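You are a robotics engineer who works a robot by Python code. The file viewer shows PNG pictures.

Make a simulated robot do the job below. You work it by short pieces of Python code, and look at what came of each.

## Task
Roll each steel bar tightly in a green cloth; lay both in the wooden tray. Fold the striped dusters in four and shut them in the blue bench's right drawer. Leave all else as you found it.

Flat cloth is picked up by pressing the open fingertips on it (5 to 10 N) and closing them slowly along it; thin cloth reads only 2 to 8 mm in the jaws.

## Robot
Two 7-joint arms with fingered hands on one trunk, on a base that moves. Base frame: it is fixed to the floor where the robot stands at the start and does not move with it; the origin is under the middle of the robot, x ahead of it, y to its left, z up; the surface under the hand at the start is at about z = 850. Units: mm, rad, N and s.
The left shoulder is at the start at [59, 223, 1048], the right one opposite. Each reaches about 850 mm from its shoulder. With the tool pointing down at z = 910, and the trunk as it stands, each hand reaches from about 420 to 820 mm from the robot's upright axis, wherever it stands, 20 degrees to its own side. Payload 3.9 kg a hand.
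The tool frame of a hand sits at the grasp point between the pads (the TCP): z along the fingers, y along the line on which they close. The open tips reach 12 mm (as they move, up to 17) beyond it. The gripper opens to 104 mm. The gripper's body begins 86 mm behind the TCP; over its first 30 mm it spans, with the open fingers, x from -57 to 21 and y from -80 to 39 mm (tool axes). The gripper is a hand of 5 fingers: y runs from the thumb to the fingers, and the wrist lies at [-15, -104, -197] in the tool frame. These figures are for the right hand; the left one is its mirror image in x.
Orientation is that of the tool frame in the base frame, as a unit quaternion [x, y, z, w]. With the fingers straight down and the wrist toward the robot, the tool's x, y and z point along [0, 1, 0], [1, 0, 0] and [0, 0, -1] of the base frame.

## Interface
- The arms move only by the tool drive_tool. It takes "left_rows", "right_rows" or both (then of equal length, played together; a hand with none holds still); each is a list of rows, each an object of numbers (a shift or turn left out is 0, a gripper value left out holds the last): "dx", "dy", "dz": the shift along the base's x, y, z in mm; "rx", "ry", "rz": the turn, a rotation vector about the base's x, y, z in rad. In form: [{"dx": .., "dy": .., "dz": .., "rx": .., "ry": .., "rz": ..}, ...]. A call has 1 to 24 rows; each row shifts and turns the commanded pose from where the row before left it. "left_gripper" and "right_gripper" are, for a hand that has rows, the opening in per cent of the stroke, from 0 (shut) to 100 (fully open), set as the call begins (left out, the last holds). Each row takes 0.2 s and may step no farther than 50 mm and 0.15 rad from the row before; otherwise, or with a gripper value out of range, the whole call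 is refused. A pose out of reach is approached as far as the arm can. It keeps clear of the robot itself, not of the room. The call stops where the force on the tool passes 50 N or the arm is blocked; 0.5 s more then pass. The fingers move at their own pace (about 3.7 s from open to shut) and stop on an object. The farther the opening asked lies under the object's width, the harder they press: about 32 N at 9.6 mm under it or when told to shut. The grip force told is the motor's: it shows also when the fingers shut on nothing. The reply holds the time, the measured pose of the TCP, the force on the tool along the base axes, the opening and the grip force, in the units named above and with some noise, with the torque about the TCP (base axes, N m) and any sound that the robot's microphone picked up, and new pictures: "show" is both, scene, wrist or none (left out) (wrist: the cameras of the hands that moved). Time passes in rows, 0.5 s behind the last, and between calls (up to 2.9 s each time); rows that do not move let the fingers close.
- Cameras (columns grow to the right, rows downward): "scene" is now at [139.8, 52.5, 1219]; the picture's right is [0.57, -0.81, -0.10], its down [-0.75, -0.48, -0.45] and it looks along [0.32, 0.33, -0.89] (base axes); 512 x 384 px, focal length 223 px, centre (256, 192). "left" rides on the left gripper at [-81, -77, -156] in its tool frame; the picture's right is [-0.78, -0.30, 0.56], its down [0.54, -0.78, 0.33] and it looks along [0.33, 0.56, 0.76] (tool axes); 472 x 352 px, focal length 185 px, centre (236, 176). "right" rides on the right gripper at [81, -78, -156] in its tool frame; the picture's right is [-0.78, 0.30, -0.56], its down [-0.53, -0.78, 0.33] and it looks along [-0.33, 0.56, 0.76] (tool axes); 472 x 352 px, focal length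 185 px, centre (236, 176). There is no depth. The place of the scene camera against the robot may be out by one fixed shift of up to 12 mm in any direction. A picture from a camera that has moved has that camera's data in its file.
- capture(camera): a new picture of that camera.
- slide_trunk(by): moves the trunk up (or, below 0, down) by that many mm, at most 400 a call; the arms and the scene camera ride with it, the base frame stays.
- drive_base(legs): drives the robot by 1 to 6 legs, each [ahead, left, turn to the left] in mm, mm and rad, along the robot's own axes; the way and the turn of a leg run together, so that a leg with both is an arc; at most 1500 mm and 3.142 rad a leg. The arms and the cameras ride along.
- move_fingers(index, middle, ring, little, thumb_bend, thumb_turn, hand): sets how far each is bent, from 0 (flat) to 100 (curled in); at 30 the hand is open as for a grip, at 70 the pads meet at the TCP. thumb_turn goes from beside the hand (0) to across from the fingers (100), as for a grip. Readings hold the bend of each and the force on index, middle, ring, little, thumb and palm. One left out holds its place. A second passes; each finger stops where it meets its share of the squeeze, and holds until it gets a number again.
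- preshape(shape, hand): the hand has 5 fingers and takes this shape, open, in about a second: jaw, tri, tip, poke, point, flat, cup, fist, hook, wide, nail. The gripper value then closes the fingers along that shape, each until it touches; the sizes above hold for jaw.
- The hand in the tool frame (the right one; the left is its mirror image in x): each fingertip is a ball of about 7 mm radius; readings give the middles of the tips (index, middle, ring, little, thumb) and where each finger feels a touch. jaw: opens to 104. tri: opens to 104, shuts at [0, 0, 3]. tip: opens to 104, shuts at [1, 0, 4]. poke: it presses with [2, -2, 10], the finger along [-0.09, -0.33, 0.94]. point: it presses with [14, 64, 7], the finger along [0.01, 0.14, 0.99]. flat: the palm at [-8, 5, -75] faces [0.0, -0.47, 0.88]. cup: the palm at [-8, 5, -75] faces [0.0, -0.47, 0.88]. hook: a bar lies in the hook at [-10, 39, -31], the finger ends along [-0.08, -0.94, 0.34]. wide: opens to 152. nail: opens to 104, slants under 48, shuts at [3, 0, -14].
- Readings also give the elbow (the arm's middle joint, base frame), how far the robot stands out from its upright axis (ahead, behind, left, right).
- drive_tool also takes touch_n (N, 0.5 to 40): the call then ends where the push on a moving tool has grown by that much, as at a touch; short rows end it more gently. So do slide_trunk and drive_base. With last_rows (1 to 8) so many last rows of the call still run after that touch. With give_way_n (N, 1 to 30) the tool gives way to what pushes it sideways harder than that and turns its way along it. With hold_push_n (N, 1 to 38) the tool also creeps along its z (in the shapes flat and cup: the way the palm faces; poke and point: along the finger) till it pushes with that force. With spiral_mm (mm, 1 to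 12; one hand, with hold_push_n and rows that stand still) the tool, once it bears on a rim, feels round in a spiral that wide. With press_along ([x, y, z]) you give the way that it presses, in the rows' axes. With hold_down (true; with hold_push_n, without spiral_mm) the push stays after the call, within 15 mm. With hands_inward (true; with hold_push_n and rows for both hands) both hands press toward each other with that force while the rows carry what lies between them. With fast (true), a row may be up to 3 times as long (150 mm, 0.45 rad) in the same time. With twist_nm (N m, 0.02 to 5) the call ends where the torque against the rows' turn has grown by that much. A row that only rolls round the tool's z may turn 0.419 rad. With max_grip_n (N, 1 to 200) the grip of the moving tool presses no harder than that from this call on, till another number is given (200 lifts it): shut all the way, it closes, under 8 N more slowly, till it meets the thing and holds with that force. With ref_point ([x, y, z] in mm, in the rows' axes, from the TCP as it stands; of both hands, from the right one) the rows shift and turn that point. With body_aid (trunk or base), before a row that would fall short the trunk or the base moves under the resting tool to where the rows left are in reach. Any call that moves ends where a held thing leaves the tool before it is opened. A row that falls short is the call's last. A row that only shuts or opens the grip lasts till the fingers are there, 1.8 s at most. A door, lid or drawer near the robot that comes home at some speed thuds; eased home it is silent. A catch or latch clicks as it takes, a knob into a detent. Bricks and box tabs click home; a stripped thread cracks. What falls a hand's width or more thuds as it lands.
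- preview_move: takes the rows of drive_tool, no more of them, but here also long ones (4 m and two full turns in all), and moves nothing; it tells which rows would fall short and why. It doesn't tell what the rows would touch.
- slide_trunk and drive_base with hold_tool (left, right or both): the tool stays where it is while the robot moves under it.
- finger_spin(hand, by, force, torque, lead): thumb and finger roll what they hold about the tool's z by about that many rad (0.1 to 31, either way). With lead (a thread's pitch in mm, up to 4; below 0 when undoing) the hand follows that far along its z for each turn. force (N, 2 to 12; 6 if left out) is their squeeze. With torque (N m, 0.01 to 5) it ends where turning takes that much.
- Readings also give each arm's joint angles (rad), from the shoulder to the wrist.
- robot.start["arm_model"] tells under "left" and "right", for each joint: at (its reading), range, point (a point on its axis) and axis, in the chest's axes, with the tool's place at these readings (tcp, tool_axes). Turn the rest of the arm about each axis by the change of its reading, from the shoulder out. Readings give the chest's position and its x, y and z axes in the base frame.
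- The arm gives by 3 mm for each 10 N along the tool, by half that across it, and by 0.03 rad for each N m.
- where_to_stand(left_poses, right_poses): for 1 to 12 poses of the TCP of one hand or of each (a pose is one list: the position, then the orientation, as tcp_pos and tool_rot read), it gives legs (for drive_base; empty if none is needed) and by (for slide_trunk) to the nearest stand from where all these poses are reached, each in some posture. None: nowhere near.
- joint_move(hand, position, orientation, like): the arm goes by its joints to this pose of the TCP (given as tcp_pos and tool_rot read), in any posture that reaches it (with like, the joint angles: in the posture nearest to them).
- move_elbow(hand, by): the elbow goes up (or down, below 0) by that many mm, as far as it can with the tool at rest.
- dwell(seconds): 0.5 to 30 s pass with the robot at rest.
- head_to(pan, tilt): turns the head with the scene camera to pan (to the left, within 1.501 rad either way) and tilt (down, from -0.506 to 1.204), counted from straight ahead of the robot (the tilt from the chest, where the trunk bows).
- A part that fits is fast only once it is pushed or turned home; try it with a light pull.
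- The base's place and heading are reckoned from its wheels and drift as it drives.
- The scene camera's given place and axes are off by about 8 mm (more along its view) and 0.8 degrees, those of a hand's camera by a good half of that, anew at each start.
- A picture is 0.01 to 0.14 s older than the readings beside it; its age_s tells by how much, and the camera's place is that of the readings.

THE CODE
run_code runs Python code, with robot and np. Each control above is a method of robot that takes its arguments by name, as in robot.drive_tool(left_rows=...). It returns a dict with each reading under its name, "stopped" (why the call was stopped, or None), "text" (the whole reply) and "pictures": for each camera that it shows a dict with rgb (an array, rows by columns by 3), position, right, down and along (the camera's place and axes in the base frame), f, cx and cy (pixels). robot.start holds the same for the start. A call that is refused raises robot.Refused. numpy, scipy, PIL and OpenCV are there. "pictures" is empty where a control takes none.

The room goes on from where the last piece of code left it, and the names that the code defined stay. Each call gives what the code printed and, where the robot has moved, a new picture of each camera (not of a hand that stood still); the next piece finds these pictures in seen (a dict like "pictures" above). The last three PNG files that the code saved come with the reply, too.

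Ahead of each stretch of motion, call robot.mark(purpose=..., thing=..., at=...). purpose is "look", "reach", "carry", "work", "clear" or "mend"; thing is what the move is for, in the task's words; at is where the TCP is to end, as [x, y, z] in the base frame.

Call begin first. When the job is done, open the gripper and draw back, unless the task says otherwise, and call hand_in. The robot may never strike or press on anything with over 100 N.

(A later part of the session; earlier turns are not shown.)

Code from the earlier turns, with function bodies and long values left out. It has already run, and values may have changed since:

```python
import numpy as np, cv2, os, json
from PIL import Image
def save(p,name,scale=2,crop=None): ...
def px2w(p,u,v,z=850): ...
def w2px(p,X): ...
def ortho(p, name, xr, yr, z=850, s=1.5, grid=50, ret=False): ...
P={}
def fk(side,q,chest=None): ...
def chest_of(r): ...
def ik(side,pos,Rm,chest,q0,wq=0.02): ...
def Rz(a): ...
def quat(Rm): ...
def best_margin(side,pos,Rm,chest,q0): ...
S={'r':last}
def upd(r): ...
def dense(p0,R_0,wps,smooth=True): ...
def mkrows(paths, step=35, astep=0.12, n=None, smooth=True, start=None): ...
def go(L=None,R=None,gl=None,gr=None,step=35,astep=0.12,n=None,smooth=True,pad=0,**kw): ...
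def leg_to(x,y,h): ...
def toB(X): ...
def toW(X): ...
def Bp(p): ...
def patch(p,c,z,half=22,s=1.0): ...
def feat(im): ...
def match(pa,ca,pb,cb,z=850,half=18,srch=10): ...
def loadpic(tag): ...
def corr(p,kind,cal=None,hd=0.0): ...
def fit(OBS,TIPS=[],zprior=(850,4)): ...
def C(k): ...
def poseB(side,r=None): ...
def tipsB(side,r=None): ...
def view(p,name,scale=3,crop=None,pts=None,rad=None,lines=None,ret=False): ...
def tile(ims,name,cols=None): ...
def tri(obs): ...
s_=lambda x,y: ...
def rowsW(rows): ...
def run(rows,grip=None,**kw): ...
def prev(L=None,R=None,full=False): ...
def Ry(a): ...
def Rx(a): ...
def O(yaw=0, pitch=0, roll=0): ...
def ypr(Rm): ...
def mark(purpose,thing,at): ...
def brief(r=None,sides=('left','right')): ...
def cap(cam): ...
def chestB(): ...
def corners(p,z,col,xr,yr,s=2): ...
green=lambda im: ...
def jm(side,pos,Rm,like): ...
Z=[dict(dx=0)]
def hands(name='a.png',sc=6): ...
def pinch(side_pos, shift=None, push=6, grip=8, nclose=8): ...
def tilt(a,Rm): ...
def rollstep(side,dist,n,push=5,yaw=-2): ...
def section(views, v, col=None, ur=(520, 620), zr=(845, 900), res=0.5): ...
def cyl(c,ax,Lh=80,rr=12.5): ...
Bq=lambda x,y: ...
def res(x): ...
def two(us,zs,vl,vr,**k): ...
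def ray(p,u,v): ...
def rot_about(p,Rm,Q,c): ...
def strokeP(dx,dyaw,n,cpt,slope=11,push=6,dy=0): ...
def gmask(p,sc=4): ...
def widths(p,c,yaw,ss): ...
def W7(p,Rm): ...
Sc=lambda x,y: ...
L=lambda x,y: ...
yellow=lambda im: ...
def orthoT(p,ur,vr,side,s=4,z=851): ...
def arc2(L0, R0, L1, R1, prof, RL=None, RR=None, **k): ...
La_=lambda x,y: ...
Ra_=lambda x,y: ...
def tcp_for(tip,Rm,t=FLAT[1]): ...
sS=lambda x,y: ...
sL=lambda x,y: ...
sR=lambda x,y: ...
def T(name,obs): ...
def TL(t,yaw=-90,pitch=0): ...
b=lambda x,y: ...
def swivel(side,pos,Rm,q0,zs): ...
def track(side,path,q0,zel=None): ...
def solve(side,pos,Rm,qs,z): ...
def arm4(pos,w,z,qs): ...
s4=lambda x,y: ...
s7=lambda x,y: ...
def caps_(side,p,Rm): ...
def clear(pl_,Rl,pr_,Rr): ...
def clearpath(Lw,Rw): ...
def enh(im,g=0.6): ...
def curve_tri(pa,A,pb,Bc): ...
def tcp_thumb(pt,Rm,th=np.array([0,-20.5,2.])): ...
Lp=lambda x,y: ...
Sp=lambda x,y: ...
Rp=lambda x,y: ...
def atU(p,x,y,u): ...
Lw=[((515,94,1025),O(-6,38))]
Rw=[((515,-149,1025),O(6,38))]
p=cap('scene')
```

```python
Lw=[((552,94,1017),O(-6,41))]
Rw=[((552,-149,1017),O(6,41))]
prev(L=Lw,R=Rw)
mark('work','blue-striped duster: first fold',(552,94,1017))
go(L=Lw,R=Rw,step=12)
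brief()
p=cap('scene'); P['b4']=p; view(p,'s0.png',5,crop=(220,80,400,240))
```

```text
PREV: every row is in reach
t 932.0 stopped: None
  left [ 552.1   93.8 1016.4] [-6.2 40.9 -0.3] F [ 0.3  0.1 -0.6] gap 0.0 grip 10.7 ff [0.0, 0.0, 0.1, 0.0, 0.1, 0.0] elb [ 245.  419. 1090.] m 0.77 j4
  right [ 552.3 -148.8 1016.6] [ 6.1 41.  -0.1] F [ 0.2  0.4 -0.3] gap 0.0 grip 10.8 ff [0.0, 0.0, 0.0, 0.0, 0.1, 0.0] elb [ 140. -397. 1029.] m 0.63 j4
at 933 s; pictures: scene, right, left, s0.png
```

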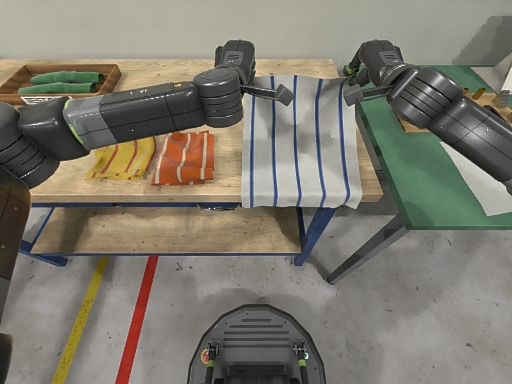

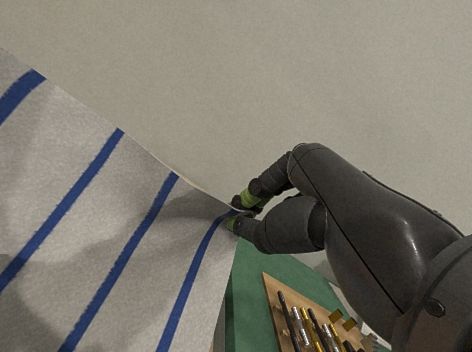

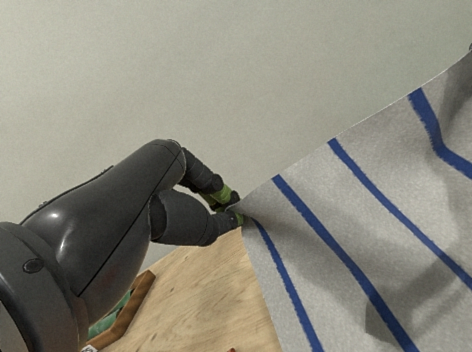

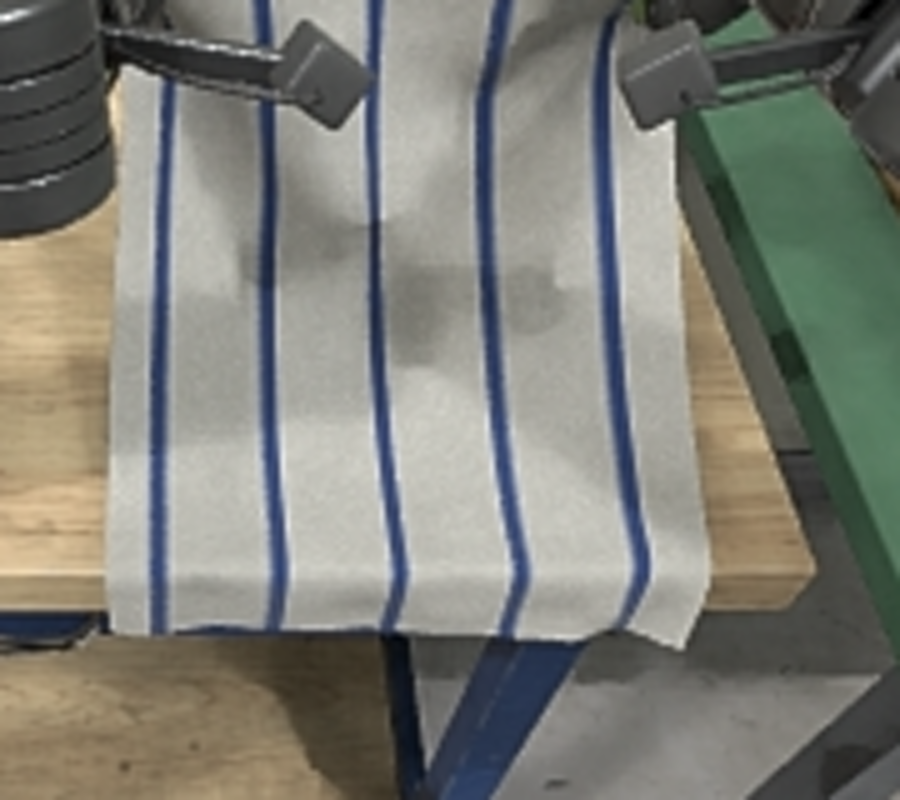

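```python
pts=[(566,1012,42),(545,992,41),(505,990,38),(465,997,38),(420,994,40)]
Lw=[((u,94,z),O(-6,pt)) for u,z,pt in pts]
Rw=[((u,-149,z),O(6,pt)) for u,z,pt in pts]
prev(L=Lw,R=Rw); clearpath(Lw,Rw)
mark('work','blue-striped duster: first fold',(420,94,994))
go(L=Lw,R=Rw,step=14)
brief()
p=cap('scene'); P['b5']=p; view(p,'s0.png',5,crop=(220,80,400,240))
```

```text
PREV: every row is in reach
clear [(np.float64(71.8), 0, 0), (np.float64(71.6), 0, 0), (np.float64(70.8), 0, 0), (np.float64(70.8), 0, 0), (np.float64(70.8), 0, 0)]
t 936.8 stopped: None
  left [420.1  94.3 994.2] [-6.2 39.9  0.5] F [ 1.1  0.6 -0.5] gap 0.0 grip 10.8 ff [0.1, 0.0, 0.0, 0.0, 0.0, 0.0] elb [ 238.  433. 1074.] m 0.31 j4
  right [ 419.8 -149.4  994.5] [ 5.9 40.   0.1] F [ 0.   0.1 -0.1] gap 0.0 grip 11.1 ff [0.0, 0.1, 0.1, 0.0, 0.1, 0.0] elb [  64. -444. 1040.] m 0.15 j4
at 937 s; pictures: scene, right, left, s0.png
```

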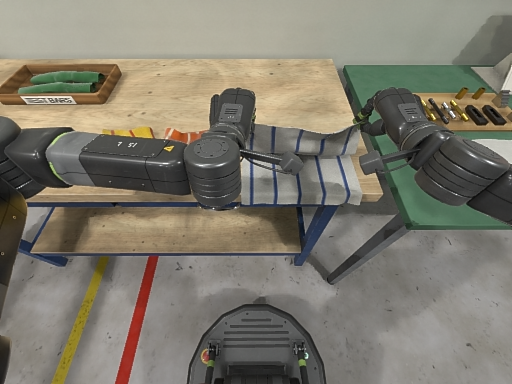

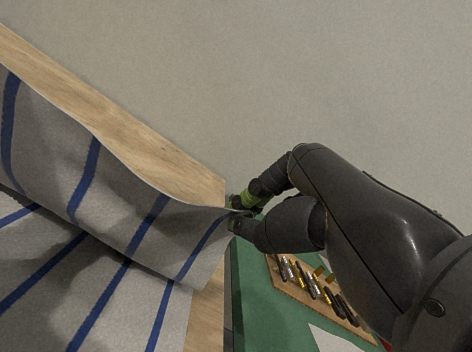

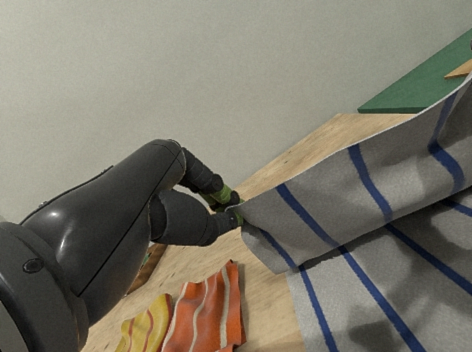

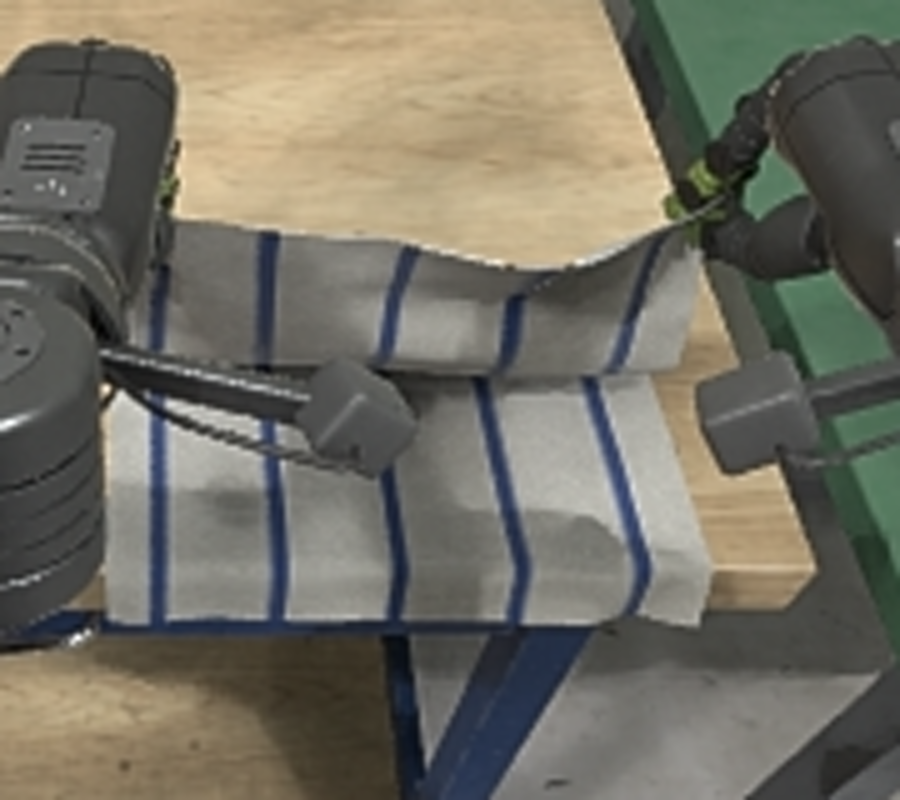

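```python
pts=[(370,960,45),(335,912,52),(316,868,55)]
Lw=[((u,94,z),O(-6,pt)) for u,z,pt in pts]
Rw=[((u,-149,z),O(6,pt)) for u,z,pt in pts]
prev(L=Lw,R=Rw); clearpath(Lw,Rw)
print(S['r']['robot x, y, heading'], toB([*S['r']['robot x, y, heading'][:2],0]))
print(chestB())
pl=cap('left'); pr=cap('right'); P['b5l']=pl; P['b5r']=pr
ortho(P['b5'],'o0.png',(260,560),(-240,160),z=850,s=2.5)
```

```text
PREV: every row is in reach
clear [(np.float64(71.2), 0, 0), (np.float64(72.5), 0, 0), (np.float64(73.6), 0, 0)]
[-105.7, 51.2, 0.215] [-92.19768792  72.75655532   0.        ]
(array([ -96.69980325,   73.23713574, 1116.        ]), array([[ 9.95663277e-01, -3.16582753e-03,  9.35309572e-02],
       [ 3.31038344e-03,  1.00003467e+00, -7.55010942e-04],
       [-9.35000000e-02,  1.00000000e-03,  9.95600000e-01]]))
at 937 s; pictures: scene, o0.png
```

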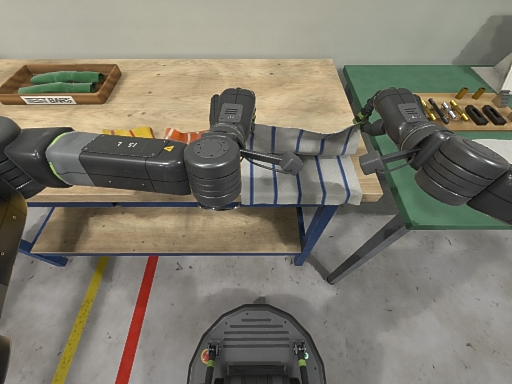

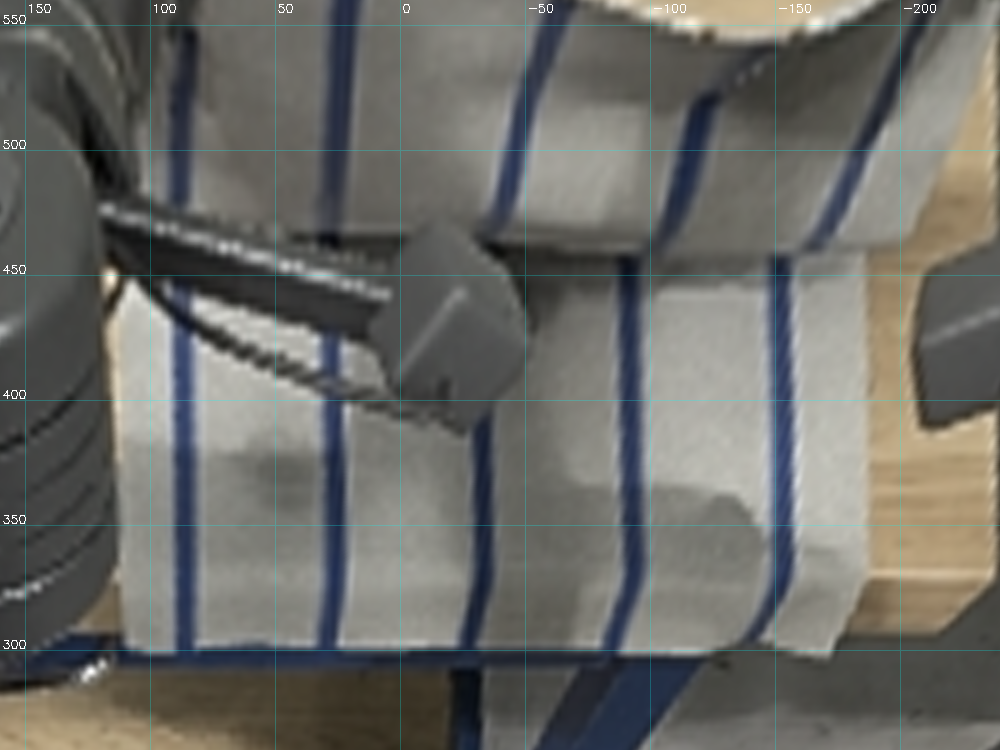

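```python
pts=[(370,960,45,2),(335,912,52,4),(318,872,55,5)]
Lw=[((u,94-d,z),O(-6,pt)) for u,z,pt,d in pts]
Rw=[((u,-149-d,z),O(6,pt)) for u,z,pt,d in pts]
mark('work','blue-striped duster: first fold',(318,89,872))
go(L=Lw,R=Rw,step=14)
brief()
p=cap('scene'); P['b6']=p; view(p,'s0.png',5,crop=(220,80,400,240))
```

```text
t 940.9 stopped: None
  left [318.3  88.8 872.6] [-5.9 55.1 -0.2] F [ 0.8  0.7 -0.1] gap 0.0 grip 10.7 ff [0.1, 0.0, 0.0, 0.1, 0.1, 0.0] elb [177. 421. 921.] m 0.24 j6
  right [ 317.2 -153.9  872.4] [ 5.9 55.   0.4] F [ 0.1  0.1 -0.2] gap 0.0 grip 11.1 ff [0.1, 0.0, 0.0, 0.1, 0.1, 0.0] elb [ -13. -454. 1003.] m 0.12 j4
at 941 s; pictures: scene, right, left, s0.png
```

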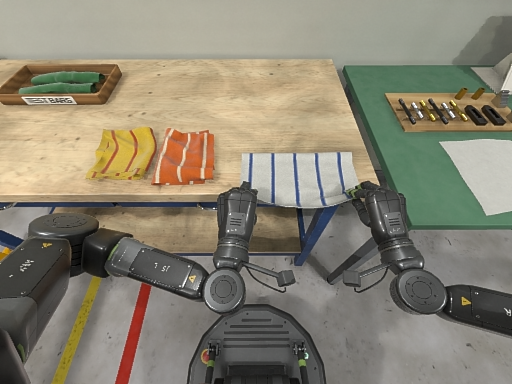

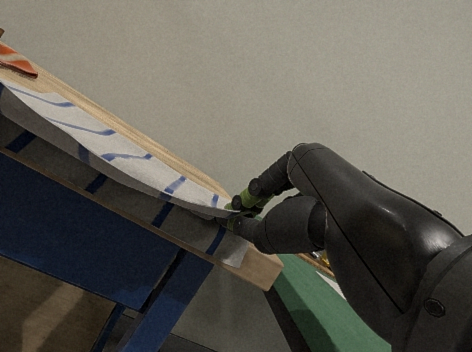

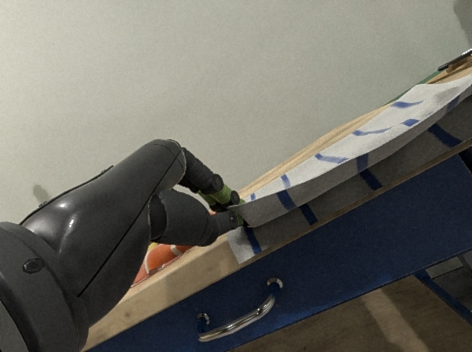

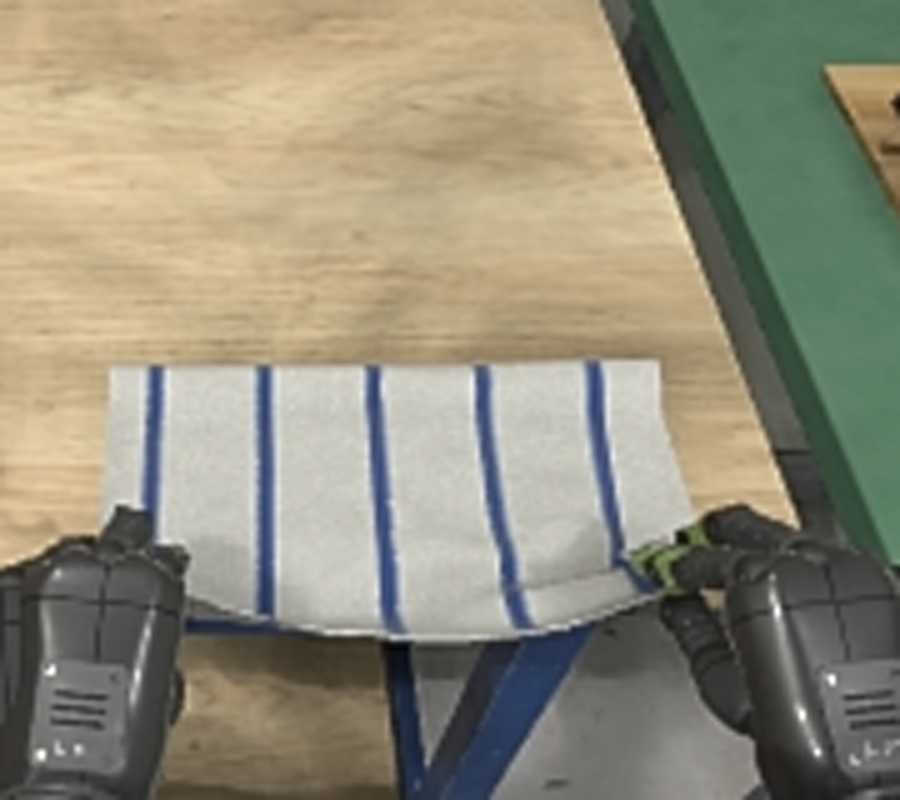

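```python
pl=cap('left'); pr=cap('right'); P['b6l']=pl; P['b6r']=pr
ortho(P['b6'],'o0.png',(260,560),(-240,160),z=853,s=2.5)
a=enh(view(pl,'',4,crop=(210,80,472,280),ret=True),0.6); b=enh(view(pr,'',4,crop=(0,80,262,280),ret=True),0.6)
Image.fromarray(a).save('a.png'); Image.fromarray(b).save('b.png')
```

```text
at 941 s; pictures: o0.png, a.png, b.png
```

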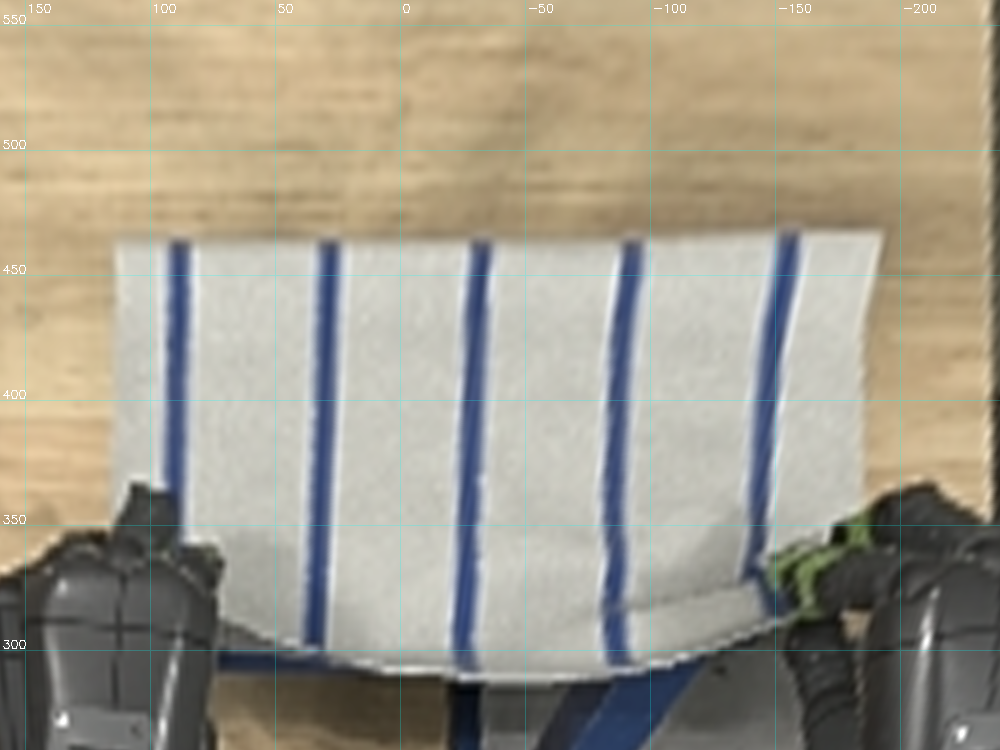

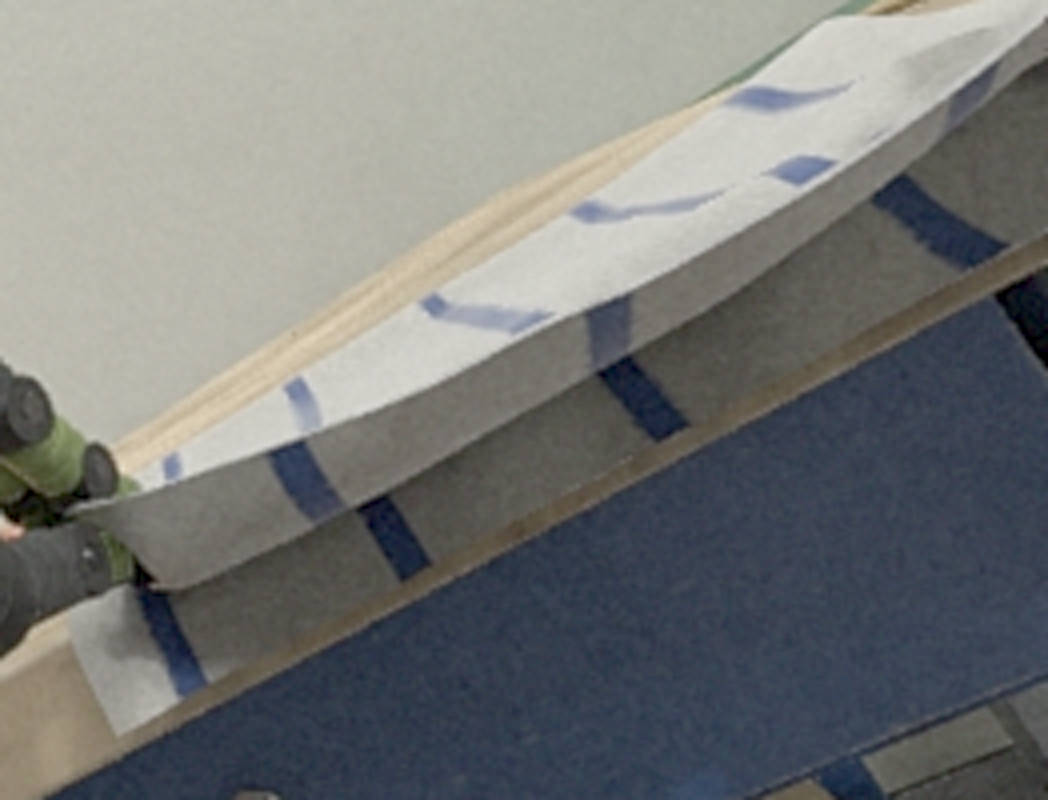

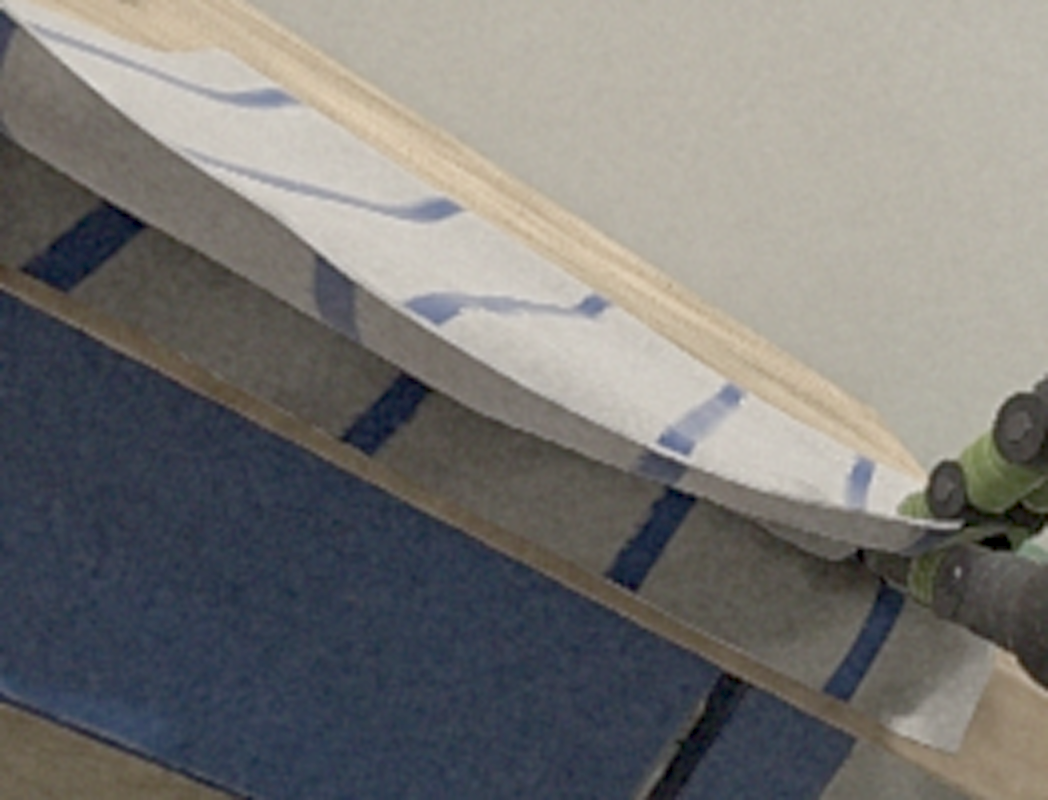

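```python
fl=lambda x,y:(210+x/4,80+y/4); fr=lambda x,y:(x/4,80+y/4)
T('low3',[(pl,fl(675,432)),(pr,fr(357,447))])
T('low2',[(pl,fl(415,572)),(pr,fr(45,282))])
T('low4',[(pl,fl(990,258)),(pr,fr(622,585))])
T('up3',[(pl,fl(610,303)),(pr,fr(335,262))])
T('up3b',[(pl,fl(610,303)),(pr,fr(430,318))])
T('up4',[(pl,fl(820,178)),(pr,fr(430,318))])
T('up2',[(pl,fl(290,447)),(pr,fr(5,15))])
T('fold3',[(pl,fl(432,298)),(pr,fr(600,298))])
T('fold3b',[(pl,fl(582,207)),(pr,fr(600,298))])
T('fold4',[(pl,fl(582,207)),(pr,fr(738,392))])
```

```text
low3 [311.4 -32.  825.2] [[0.2, 0.2], [0.2, -0.2]]
low2 [311.8  27.7 824.9] [[0.3, 0.4], [0.5, -0.4]]
low4 [310.3 -91.9 826.3] [[0.2, 0.2], [0.1, -0.2]]
up3 [278.7 -24.6 863.3] [[-0.4, -0.4], [-0.4, 0.5]]
up3b [302.4 -32.6 857.5] [[-0.2, -0.2], [-0.1, 0.2]]
up4 [259.  -47.4 868.2] [[-0.7, -0.7], [-0.6, 0.7]]
up2 [284.8  33.2 869.1] [[-0.0, -0.0], [-0.0, 0.0]]
fold3 [436.3 -29.5 861.1] [[-0.2, -0.3], [-0.2, 0.3]]
fold3b [334.2 -49.7 873.4] [[-0.8, -1.0], [-0.7, 1.0]]
fold4 [443.2 -90.  858.5] [[0.1, 0.1], [0.1, -0.1]]
at 941 s; pictures: none, as the robot has not moved
```

```python
pts=[(340,898,52),(385,942,46),(450,980,41),(520,1000,41),(576,1010,42)]
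Lw=[((u,89,z),O(-6,pt)) for u,z,pt in pts]
Rw=[((u,-154,z),O(6,pt)) for u,z,pt in pts]
prev(L=Lw,R=Rw)
mark('mend','blue-striped duster: even up the first fold',(576,89,1010))
go(L=Lw,R=Rw,step=18)
brief()
p=cap('scene'); P['b7']=p; view(p,'s0.png',5,crop=(220,80,400,240))
```

```text
PREV: every row is in reach
t 945.5 stopped: None
  left [ 576.3   88.3 1009.2] [-5.7 42.   0. ] F [ 0.8  0.3 -0.7] gap 0.0 grip 11.0 ff [0.1, 0.1, 0.0, 0.0, 0.0, 0.1] elb [ 243.  396. 1031.] m 0.76 j2
  right [ 577.4 -154.4 1008.8] [ 5.9 42.1 -0.3] F [-0.1  0.3 -0.4] gap 0.0 grip 11.3 ff [0.0, 0.0, 0.0, 0.0, 0.0, 0.0] elb [ 149. -389. 1028.] m 0.73 j4
at 946 s; pictures: scene, right, left, s0.png
```

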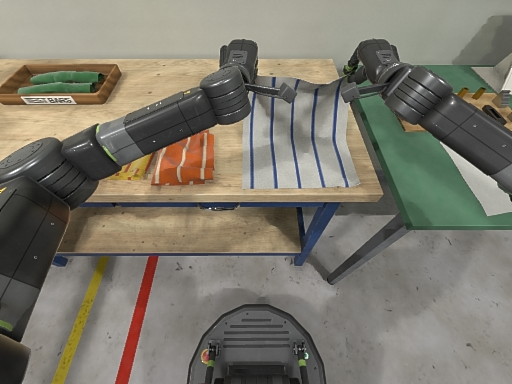

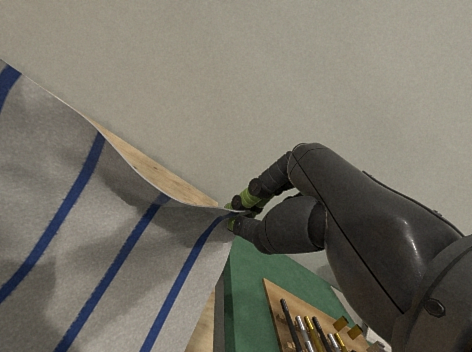

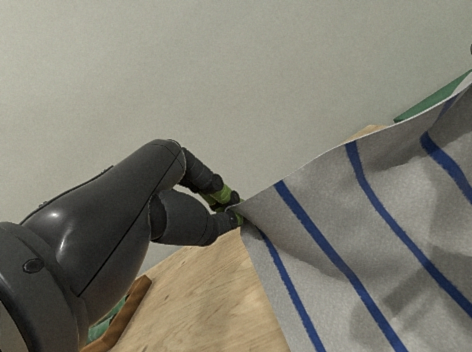

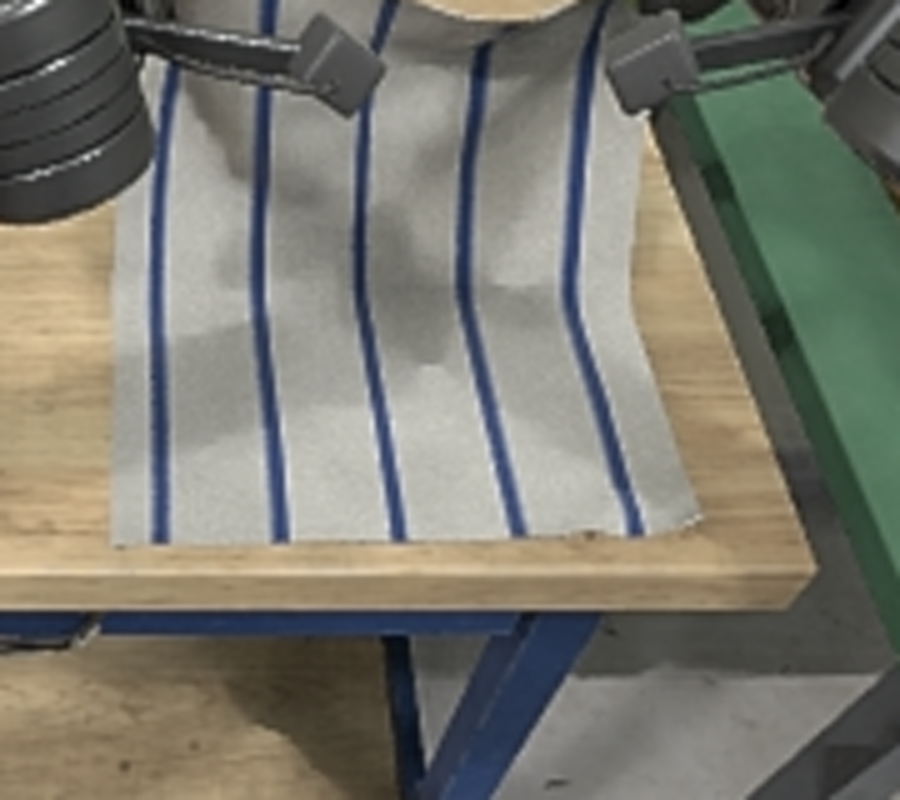

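```python
p=P['b7']
for (x,y) in [(113,544),(161,543),(280,542),(398,540),(518,537),(634,535),(700,520)]:
    print(px2w(p,220+x/5,80+y/5,851).round(0))
pts=[(560,992,41),(540,986,40),(500,982,40),(460,952,42),(420,918,44),(394,884,45),(388,874,45)]
Lw=[((u,90,z),O(-6,pt)) for u,z,pt in pts]
Rw=[((u,-153,z),O(6,pt)) for u,z,pt in pts]
prev(L=Lw,R=Rw)
```

```text
[345. 109. 851.]
[346.  85. 851.]
[346.  25. 851.]
[347. -34. 851.]
[349. -94. 851.]
[ 350. -152.  851.]
[ 360. -188.  851.]
PREV: every row is in reach
at 946 s; pictures: scene
```

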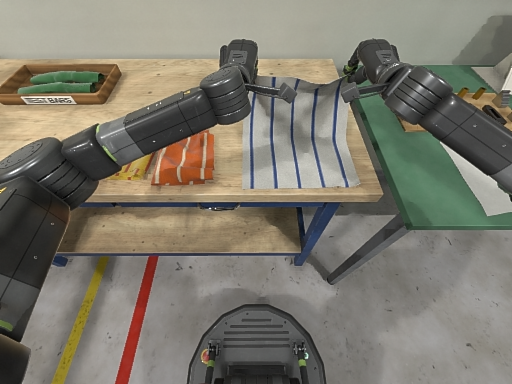

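```python
Lw=[((u,88,z),O(-6,pt)) for u,z,pt in pts]
Rw=[((u+2,-155,z),O(6,pt)) for u,z,pt in pts]
mark('work','blue-striped duster: first fold',(388,88,874))
go(L=Lw,R=Rw,step=15)
brief()
p=cap('scene'); P['b8']=p; view(p,'s0.png',5,crop=(220,80,400,240))
```

```text
t 950.0 stopped: None
  left [387.   88.8 874.6] [-5.9 45.  -0.4] F [ 0.5  0.3 -0.4] gap 0.0 grip 11.6 ff [0.0, 0.1, 0.1, 0.0, 0.0, 0.0] elb [177. 431. 929.] m 0.37 j4
  right [ 388.8 -155.2  874.4] [ 5.8 44.9  0.3] F [ 0.1  0.3 -0.2] gap 0.0 grip 11.0 ff [0.0, 0.0, 0.0, 0.1, 0.1, 0.0] elb [  21. -445.  996.] m 0.21 j4
at 950 s; pictures: scene, right, left, s0.png
```

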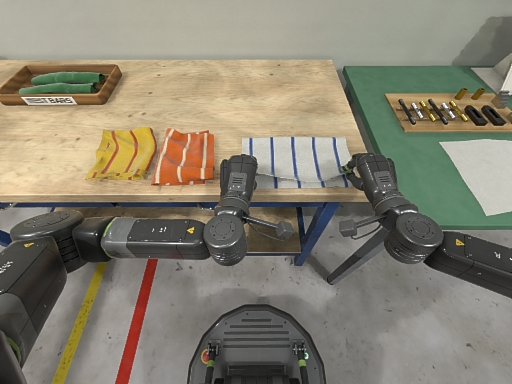

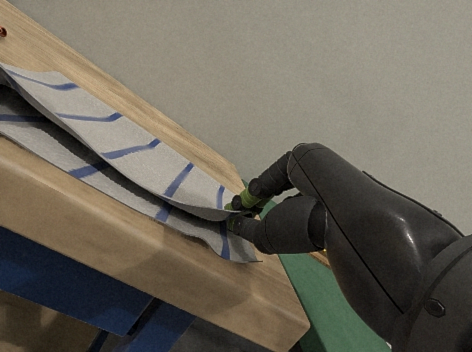

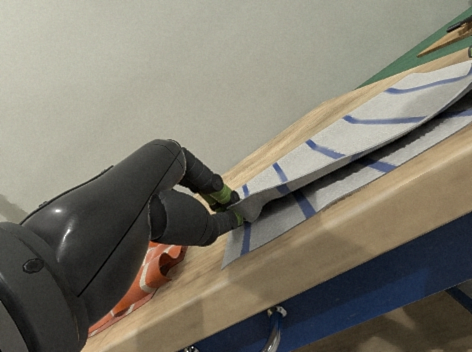

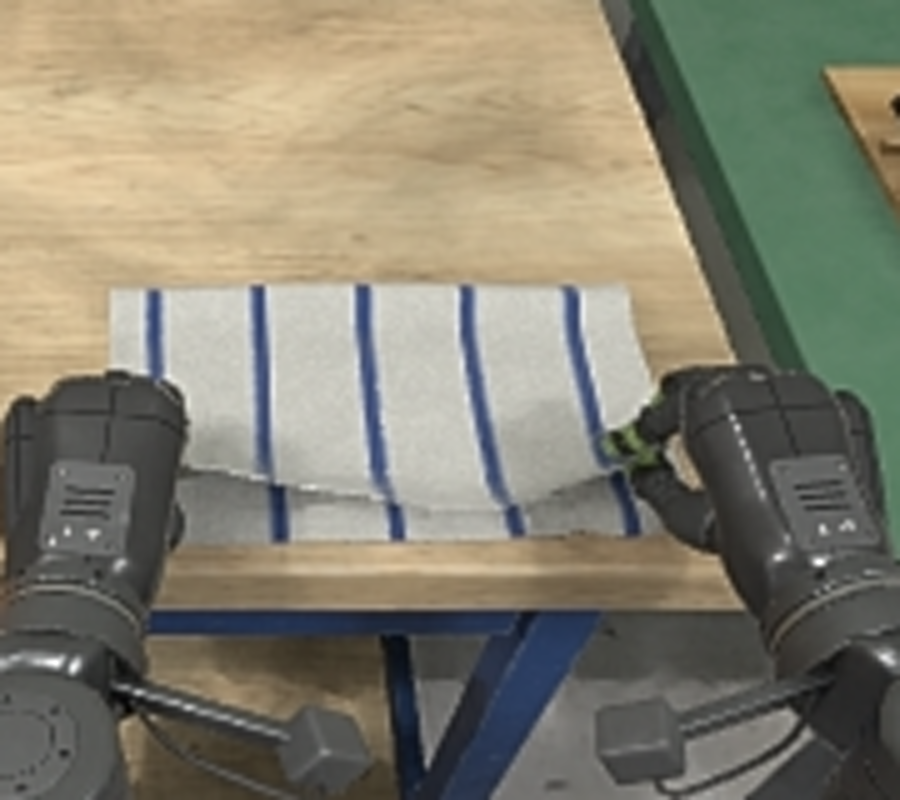

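```python
mark('work','blue-striped duster: slide it to the bench edge',(346,88,866))
dn=[0,0,-1]
run({'left':[dict(dz=-3)]*2+Z*3,'right':[dict(dz=-3)]*2+Z*3},hold_push_n=3,press_along=dn); brief()
run({'left':[dict(dx=-7.0)]*6,'right':[dict(dx=-7.3)]*6},hold_push_n=3,press_along=dn); brief()
p=cap('scene'); P['b9']=p; view(p,'s0.png',5,crop=(220,80,400,240))
```

```text
t 951.3 stopped: None
  left [387.   88.8 866.8] [-6.  45.3 -0.4] F [1.8 0.5 4.3] gap 0.0 grip 11.0 ff [0.0, 0.0, 0.0, 0.0, 0.0, 0.0] elb [173. 431. 925.] m 0.39 j4
  right [ 388.8 -154.9  866.6] [ 5.8 45.   0.4] F [-0.3 -0.5  4.4] gap 0.0 grip 11.2 ff [0.1, 0.0, 0.1, 0.0, 0.2, 0.0] elb [  20. -444.  992.] m 0.23 j4
t 953.1 stopped: None
  left [346.   88.4 866.9] [-5.8 45.2 -0.6] F [1.7 0.4 2.8] gap 0.0 grip 10.3 ff [0.0, 0.1, 0.0, 0.1, 0.0, 0.1] elb [161. 429. 909.] m 0.29 j4
  right [ 345.2 -155.   866.8] [ 6.  44.9  0.2] F [ 0.8 -0.1  2.8] gap 0.0 grip 10.7 ff [0.1, 0.0, 0.1, 0.0, 0.0, 0.0] elb [  -2. -453. 1005.] m 0.12 j4
at 953 s; pictures: scene, right, left, s0.png
```

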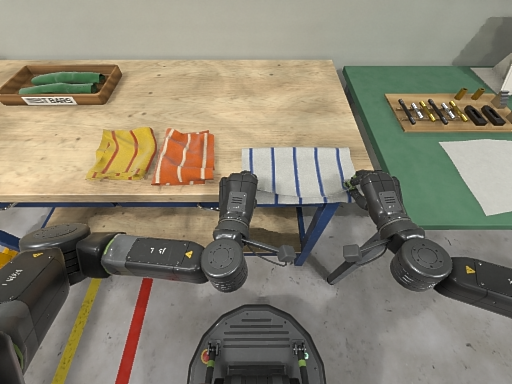

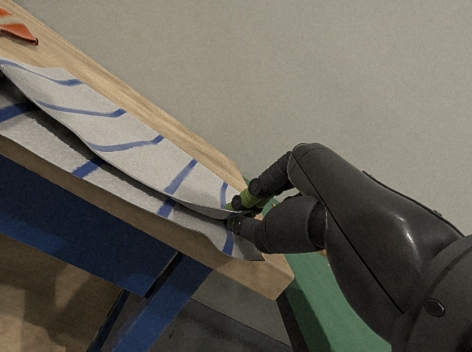

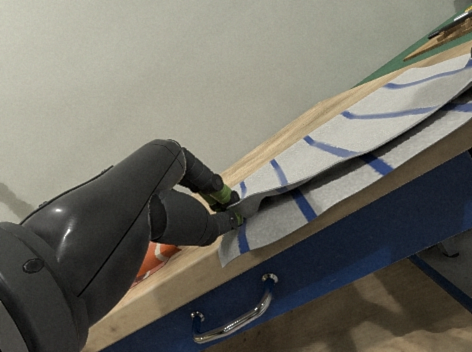

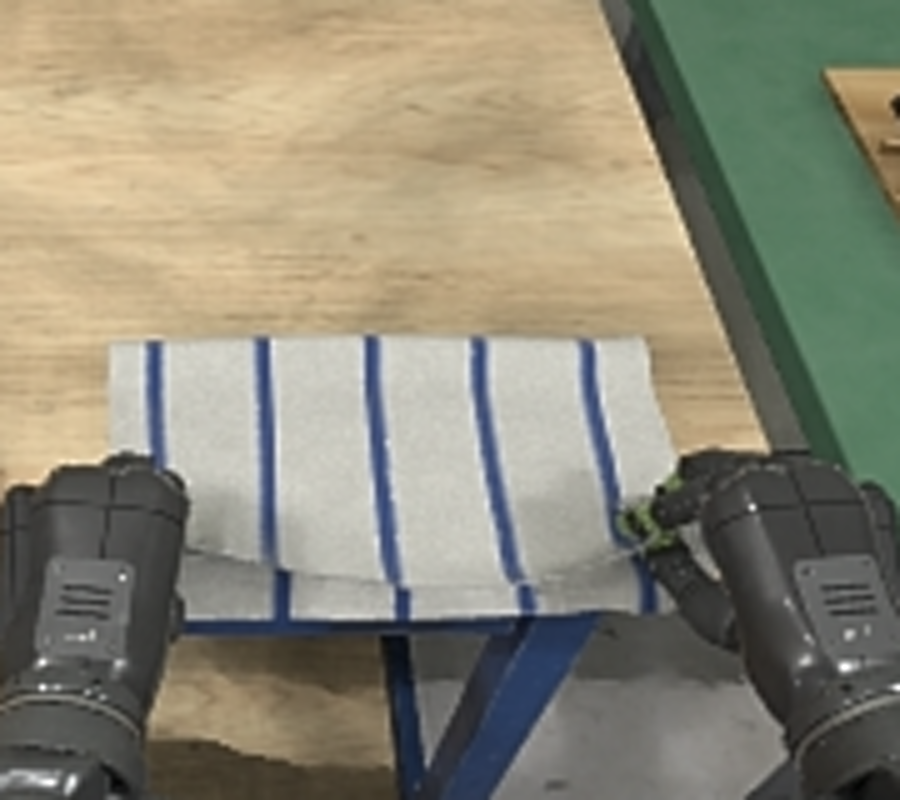

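```python
mark('work','blue-striped duster: first fold',(329,88,874))
Lw=[((345,88,874),O(-6,47)),((329,87,874),O(-6,52))]
Rw=[((345,-155,874),O(6,47)),((329,-156,874),O(6,52))]
prev(L=Lw,R=Rw)
go(L=Lw,R=Rw,step=7)
brief()
p=cap('scene'); P['b10']=p; view(p,'s0.png',5,crop=(220,80,400,240))
```

```text
PREV: every row is in reach
t 955.1 stopped: None
  left [329.3  87.2 872.6] [-6.2 51.9  0.6] F [ 0.7  0.4 -0.6] gap 0.0 grip 11.2 ff [0.1, 0.1, 0.0, 0.0, 0.0, 0.1] elb [156. 425. 901.] m 0.29 j4
  right [ 329.2 -156.5  873. ] [ 5.9 51.8  0.3] F [ 0.3  0.1 -0.2] gap 0.0 grip 10.9 ff [0.0, 0.1, 0.0, 0.1, 0.0, 0.0] elb [ -14. -455. 1003.] m 0.11 j4
at 955 s; pictures: scene, right, left, s0.png
```

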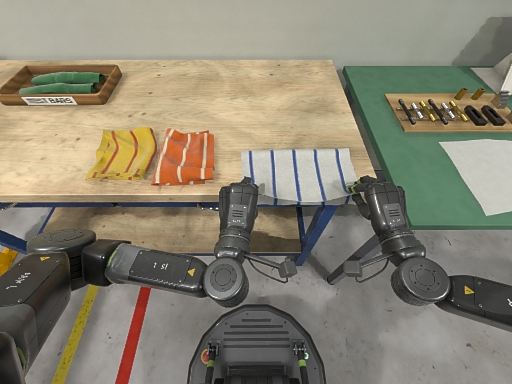

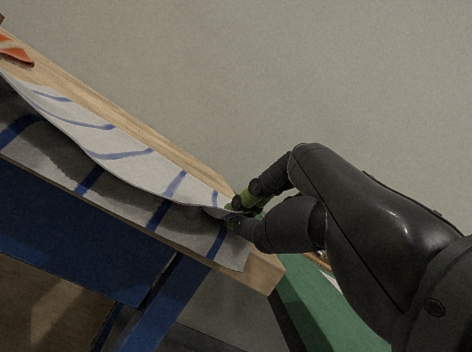

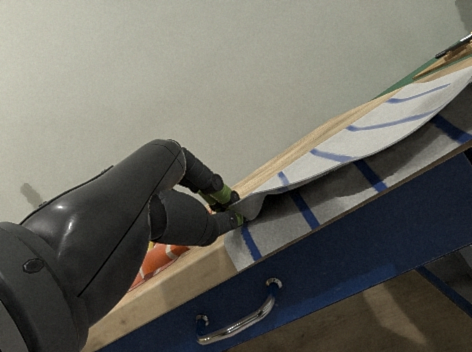

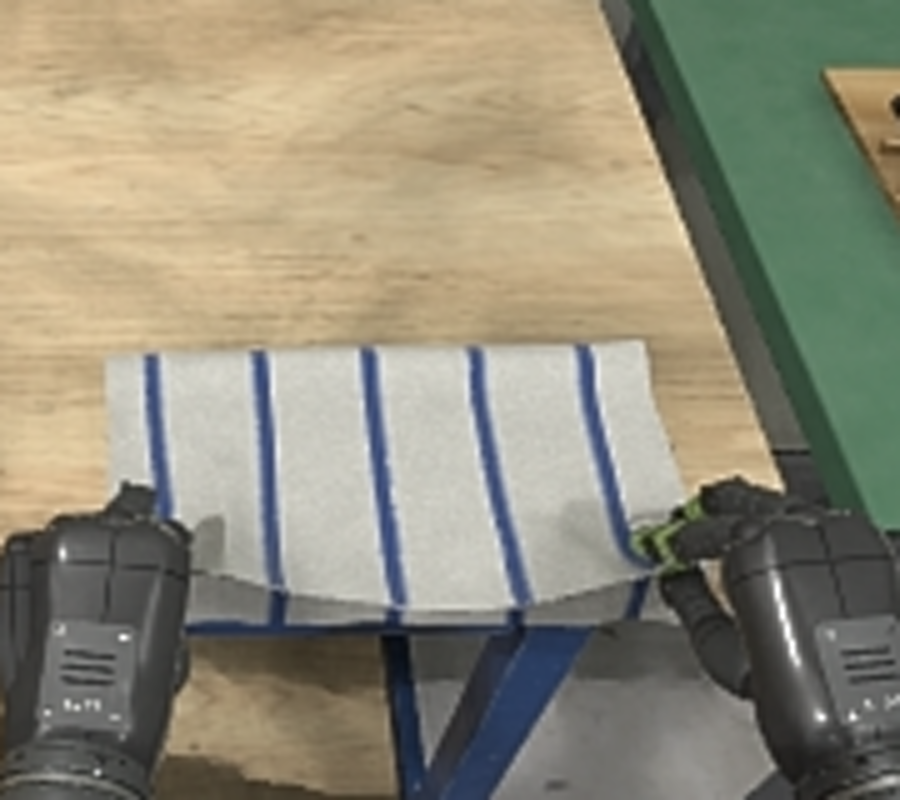

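```python
pl=cap('left'); pr=cap('right')
a=enh(view(pl,'',4,crop=(210,80,472,280),ret=True),0.6); b=enh(view(pr,'',4,crop=(0,80,262,280),ret=True),0.6)
Image.fromarray(a).save('a.png'); Image.fromarray(b).save('b.png')
ortho(P['b10'],'o0.png',(260,560),(-240,160),z=853,s=2.5)
```

```text
at 955 s; pictures: a.png, b.png, o0.png
```

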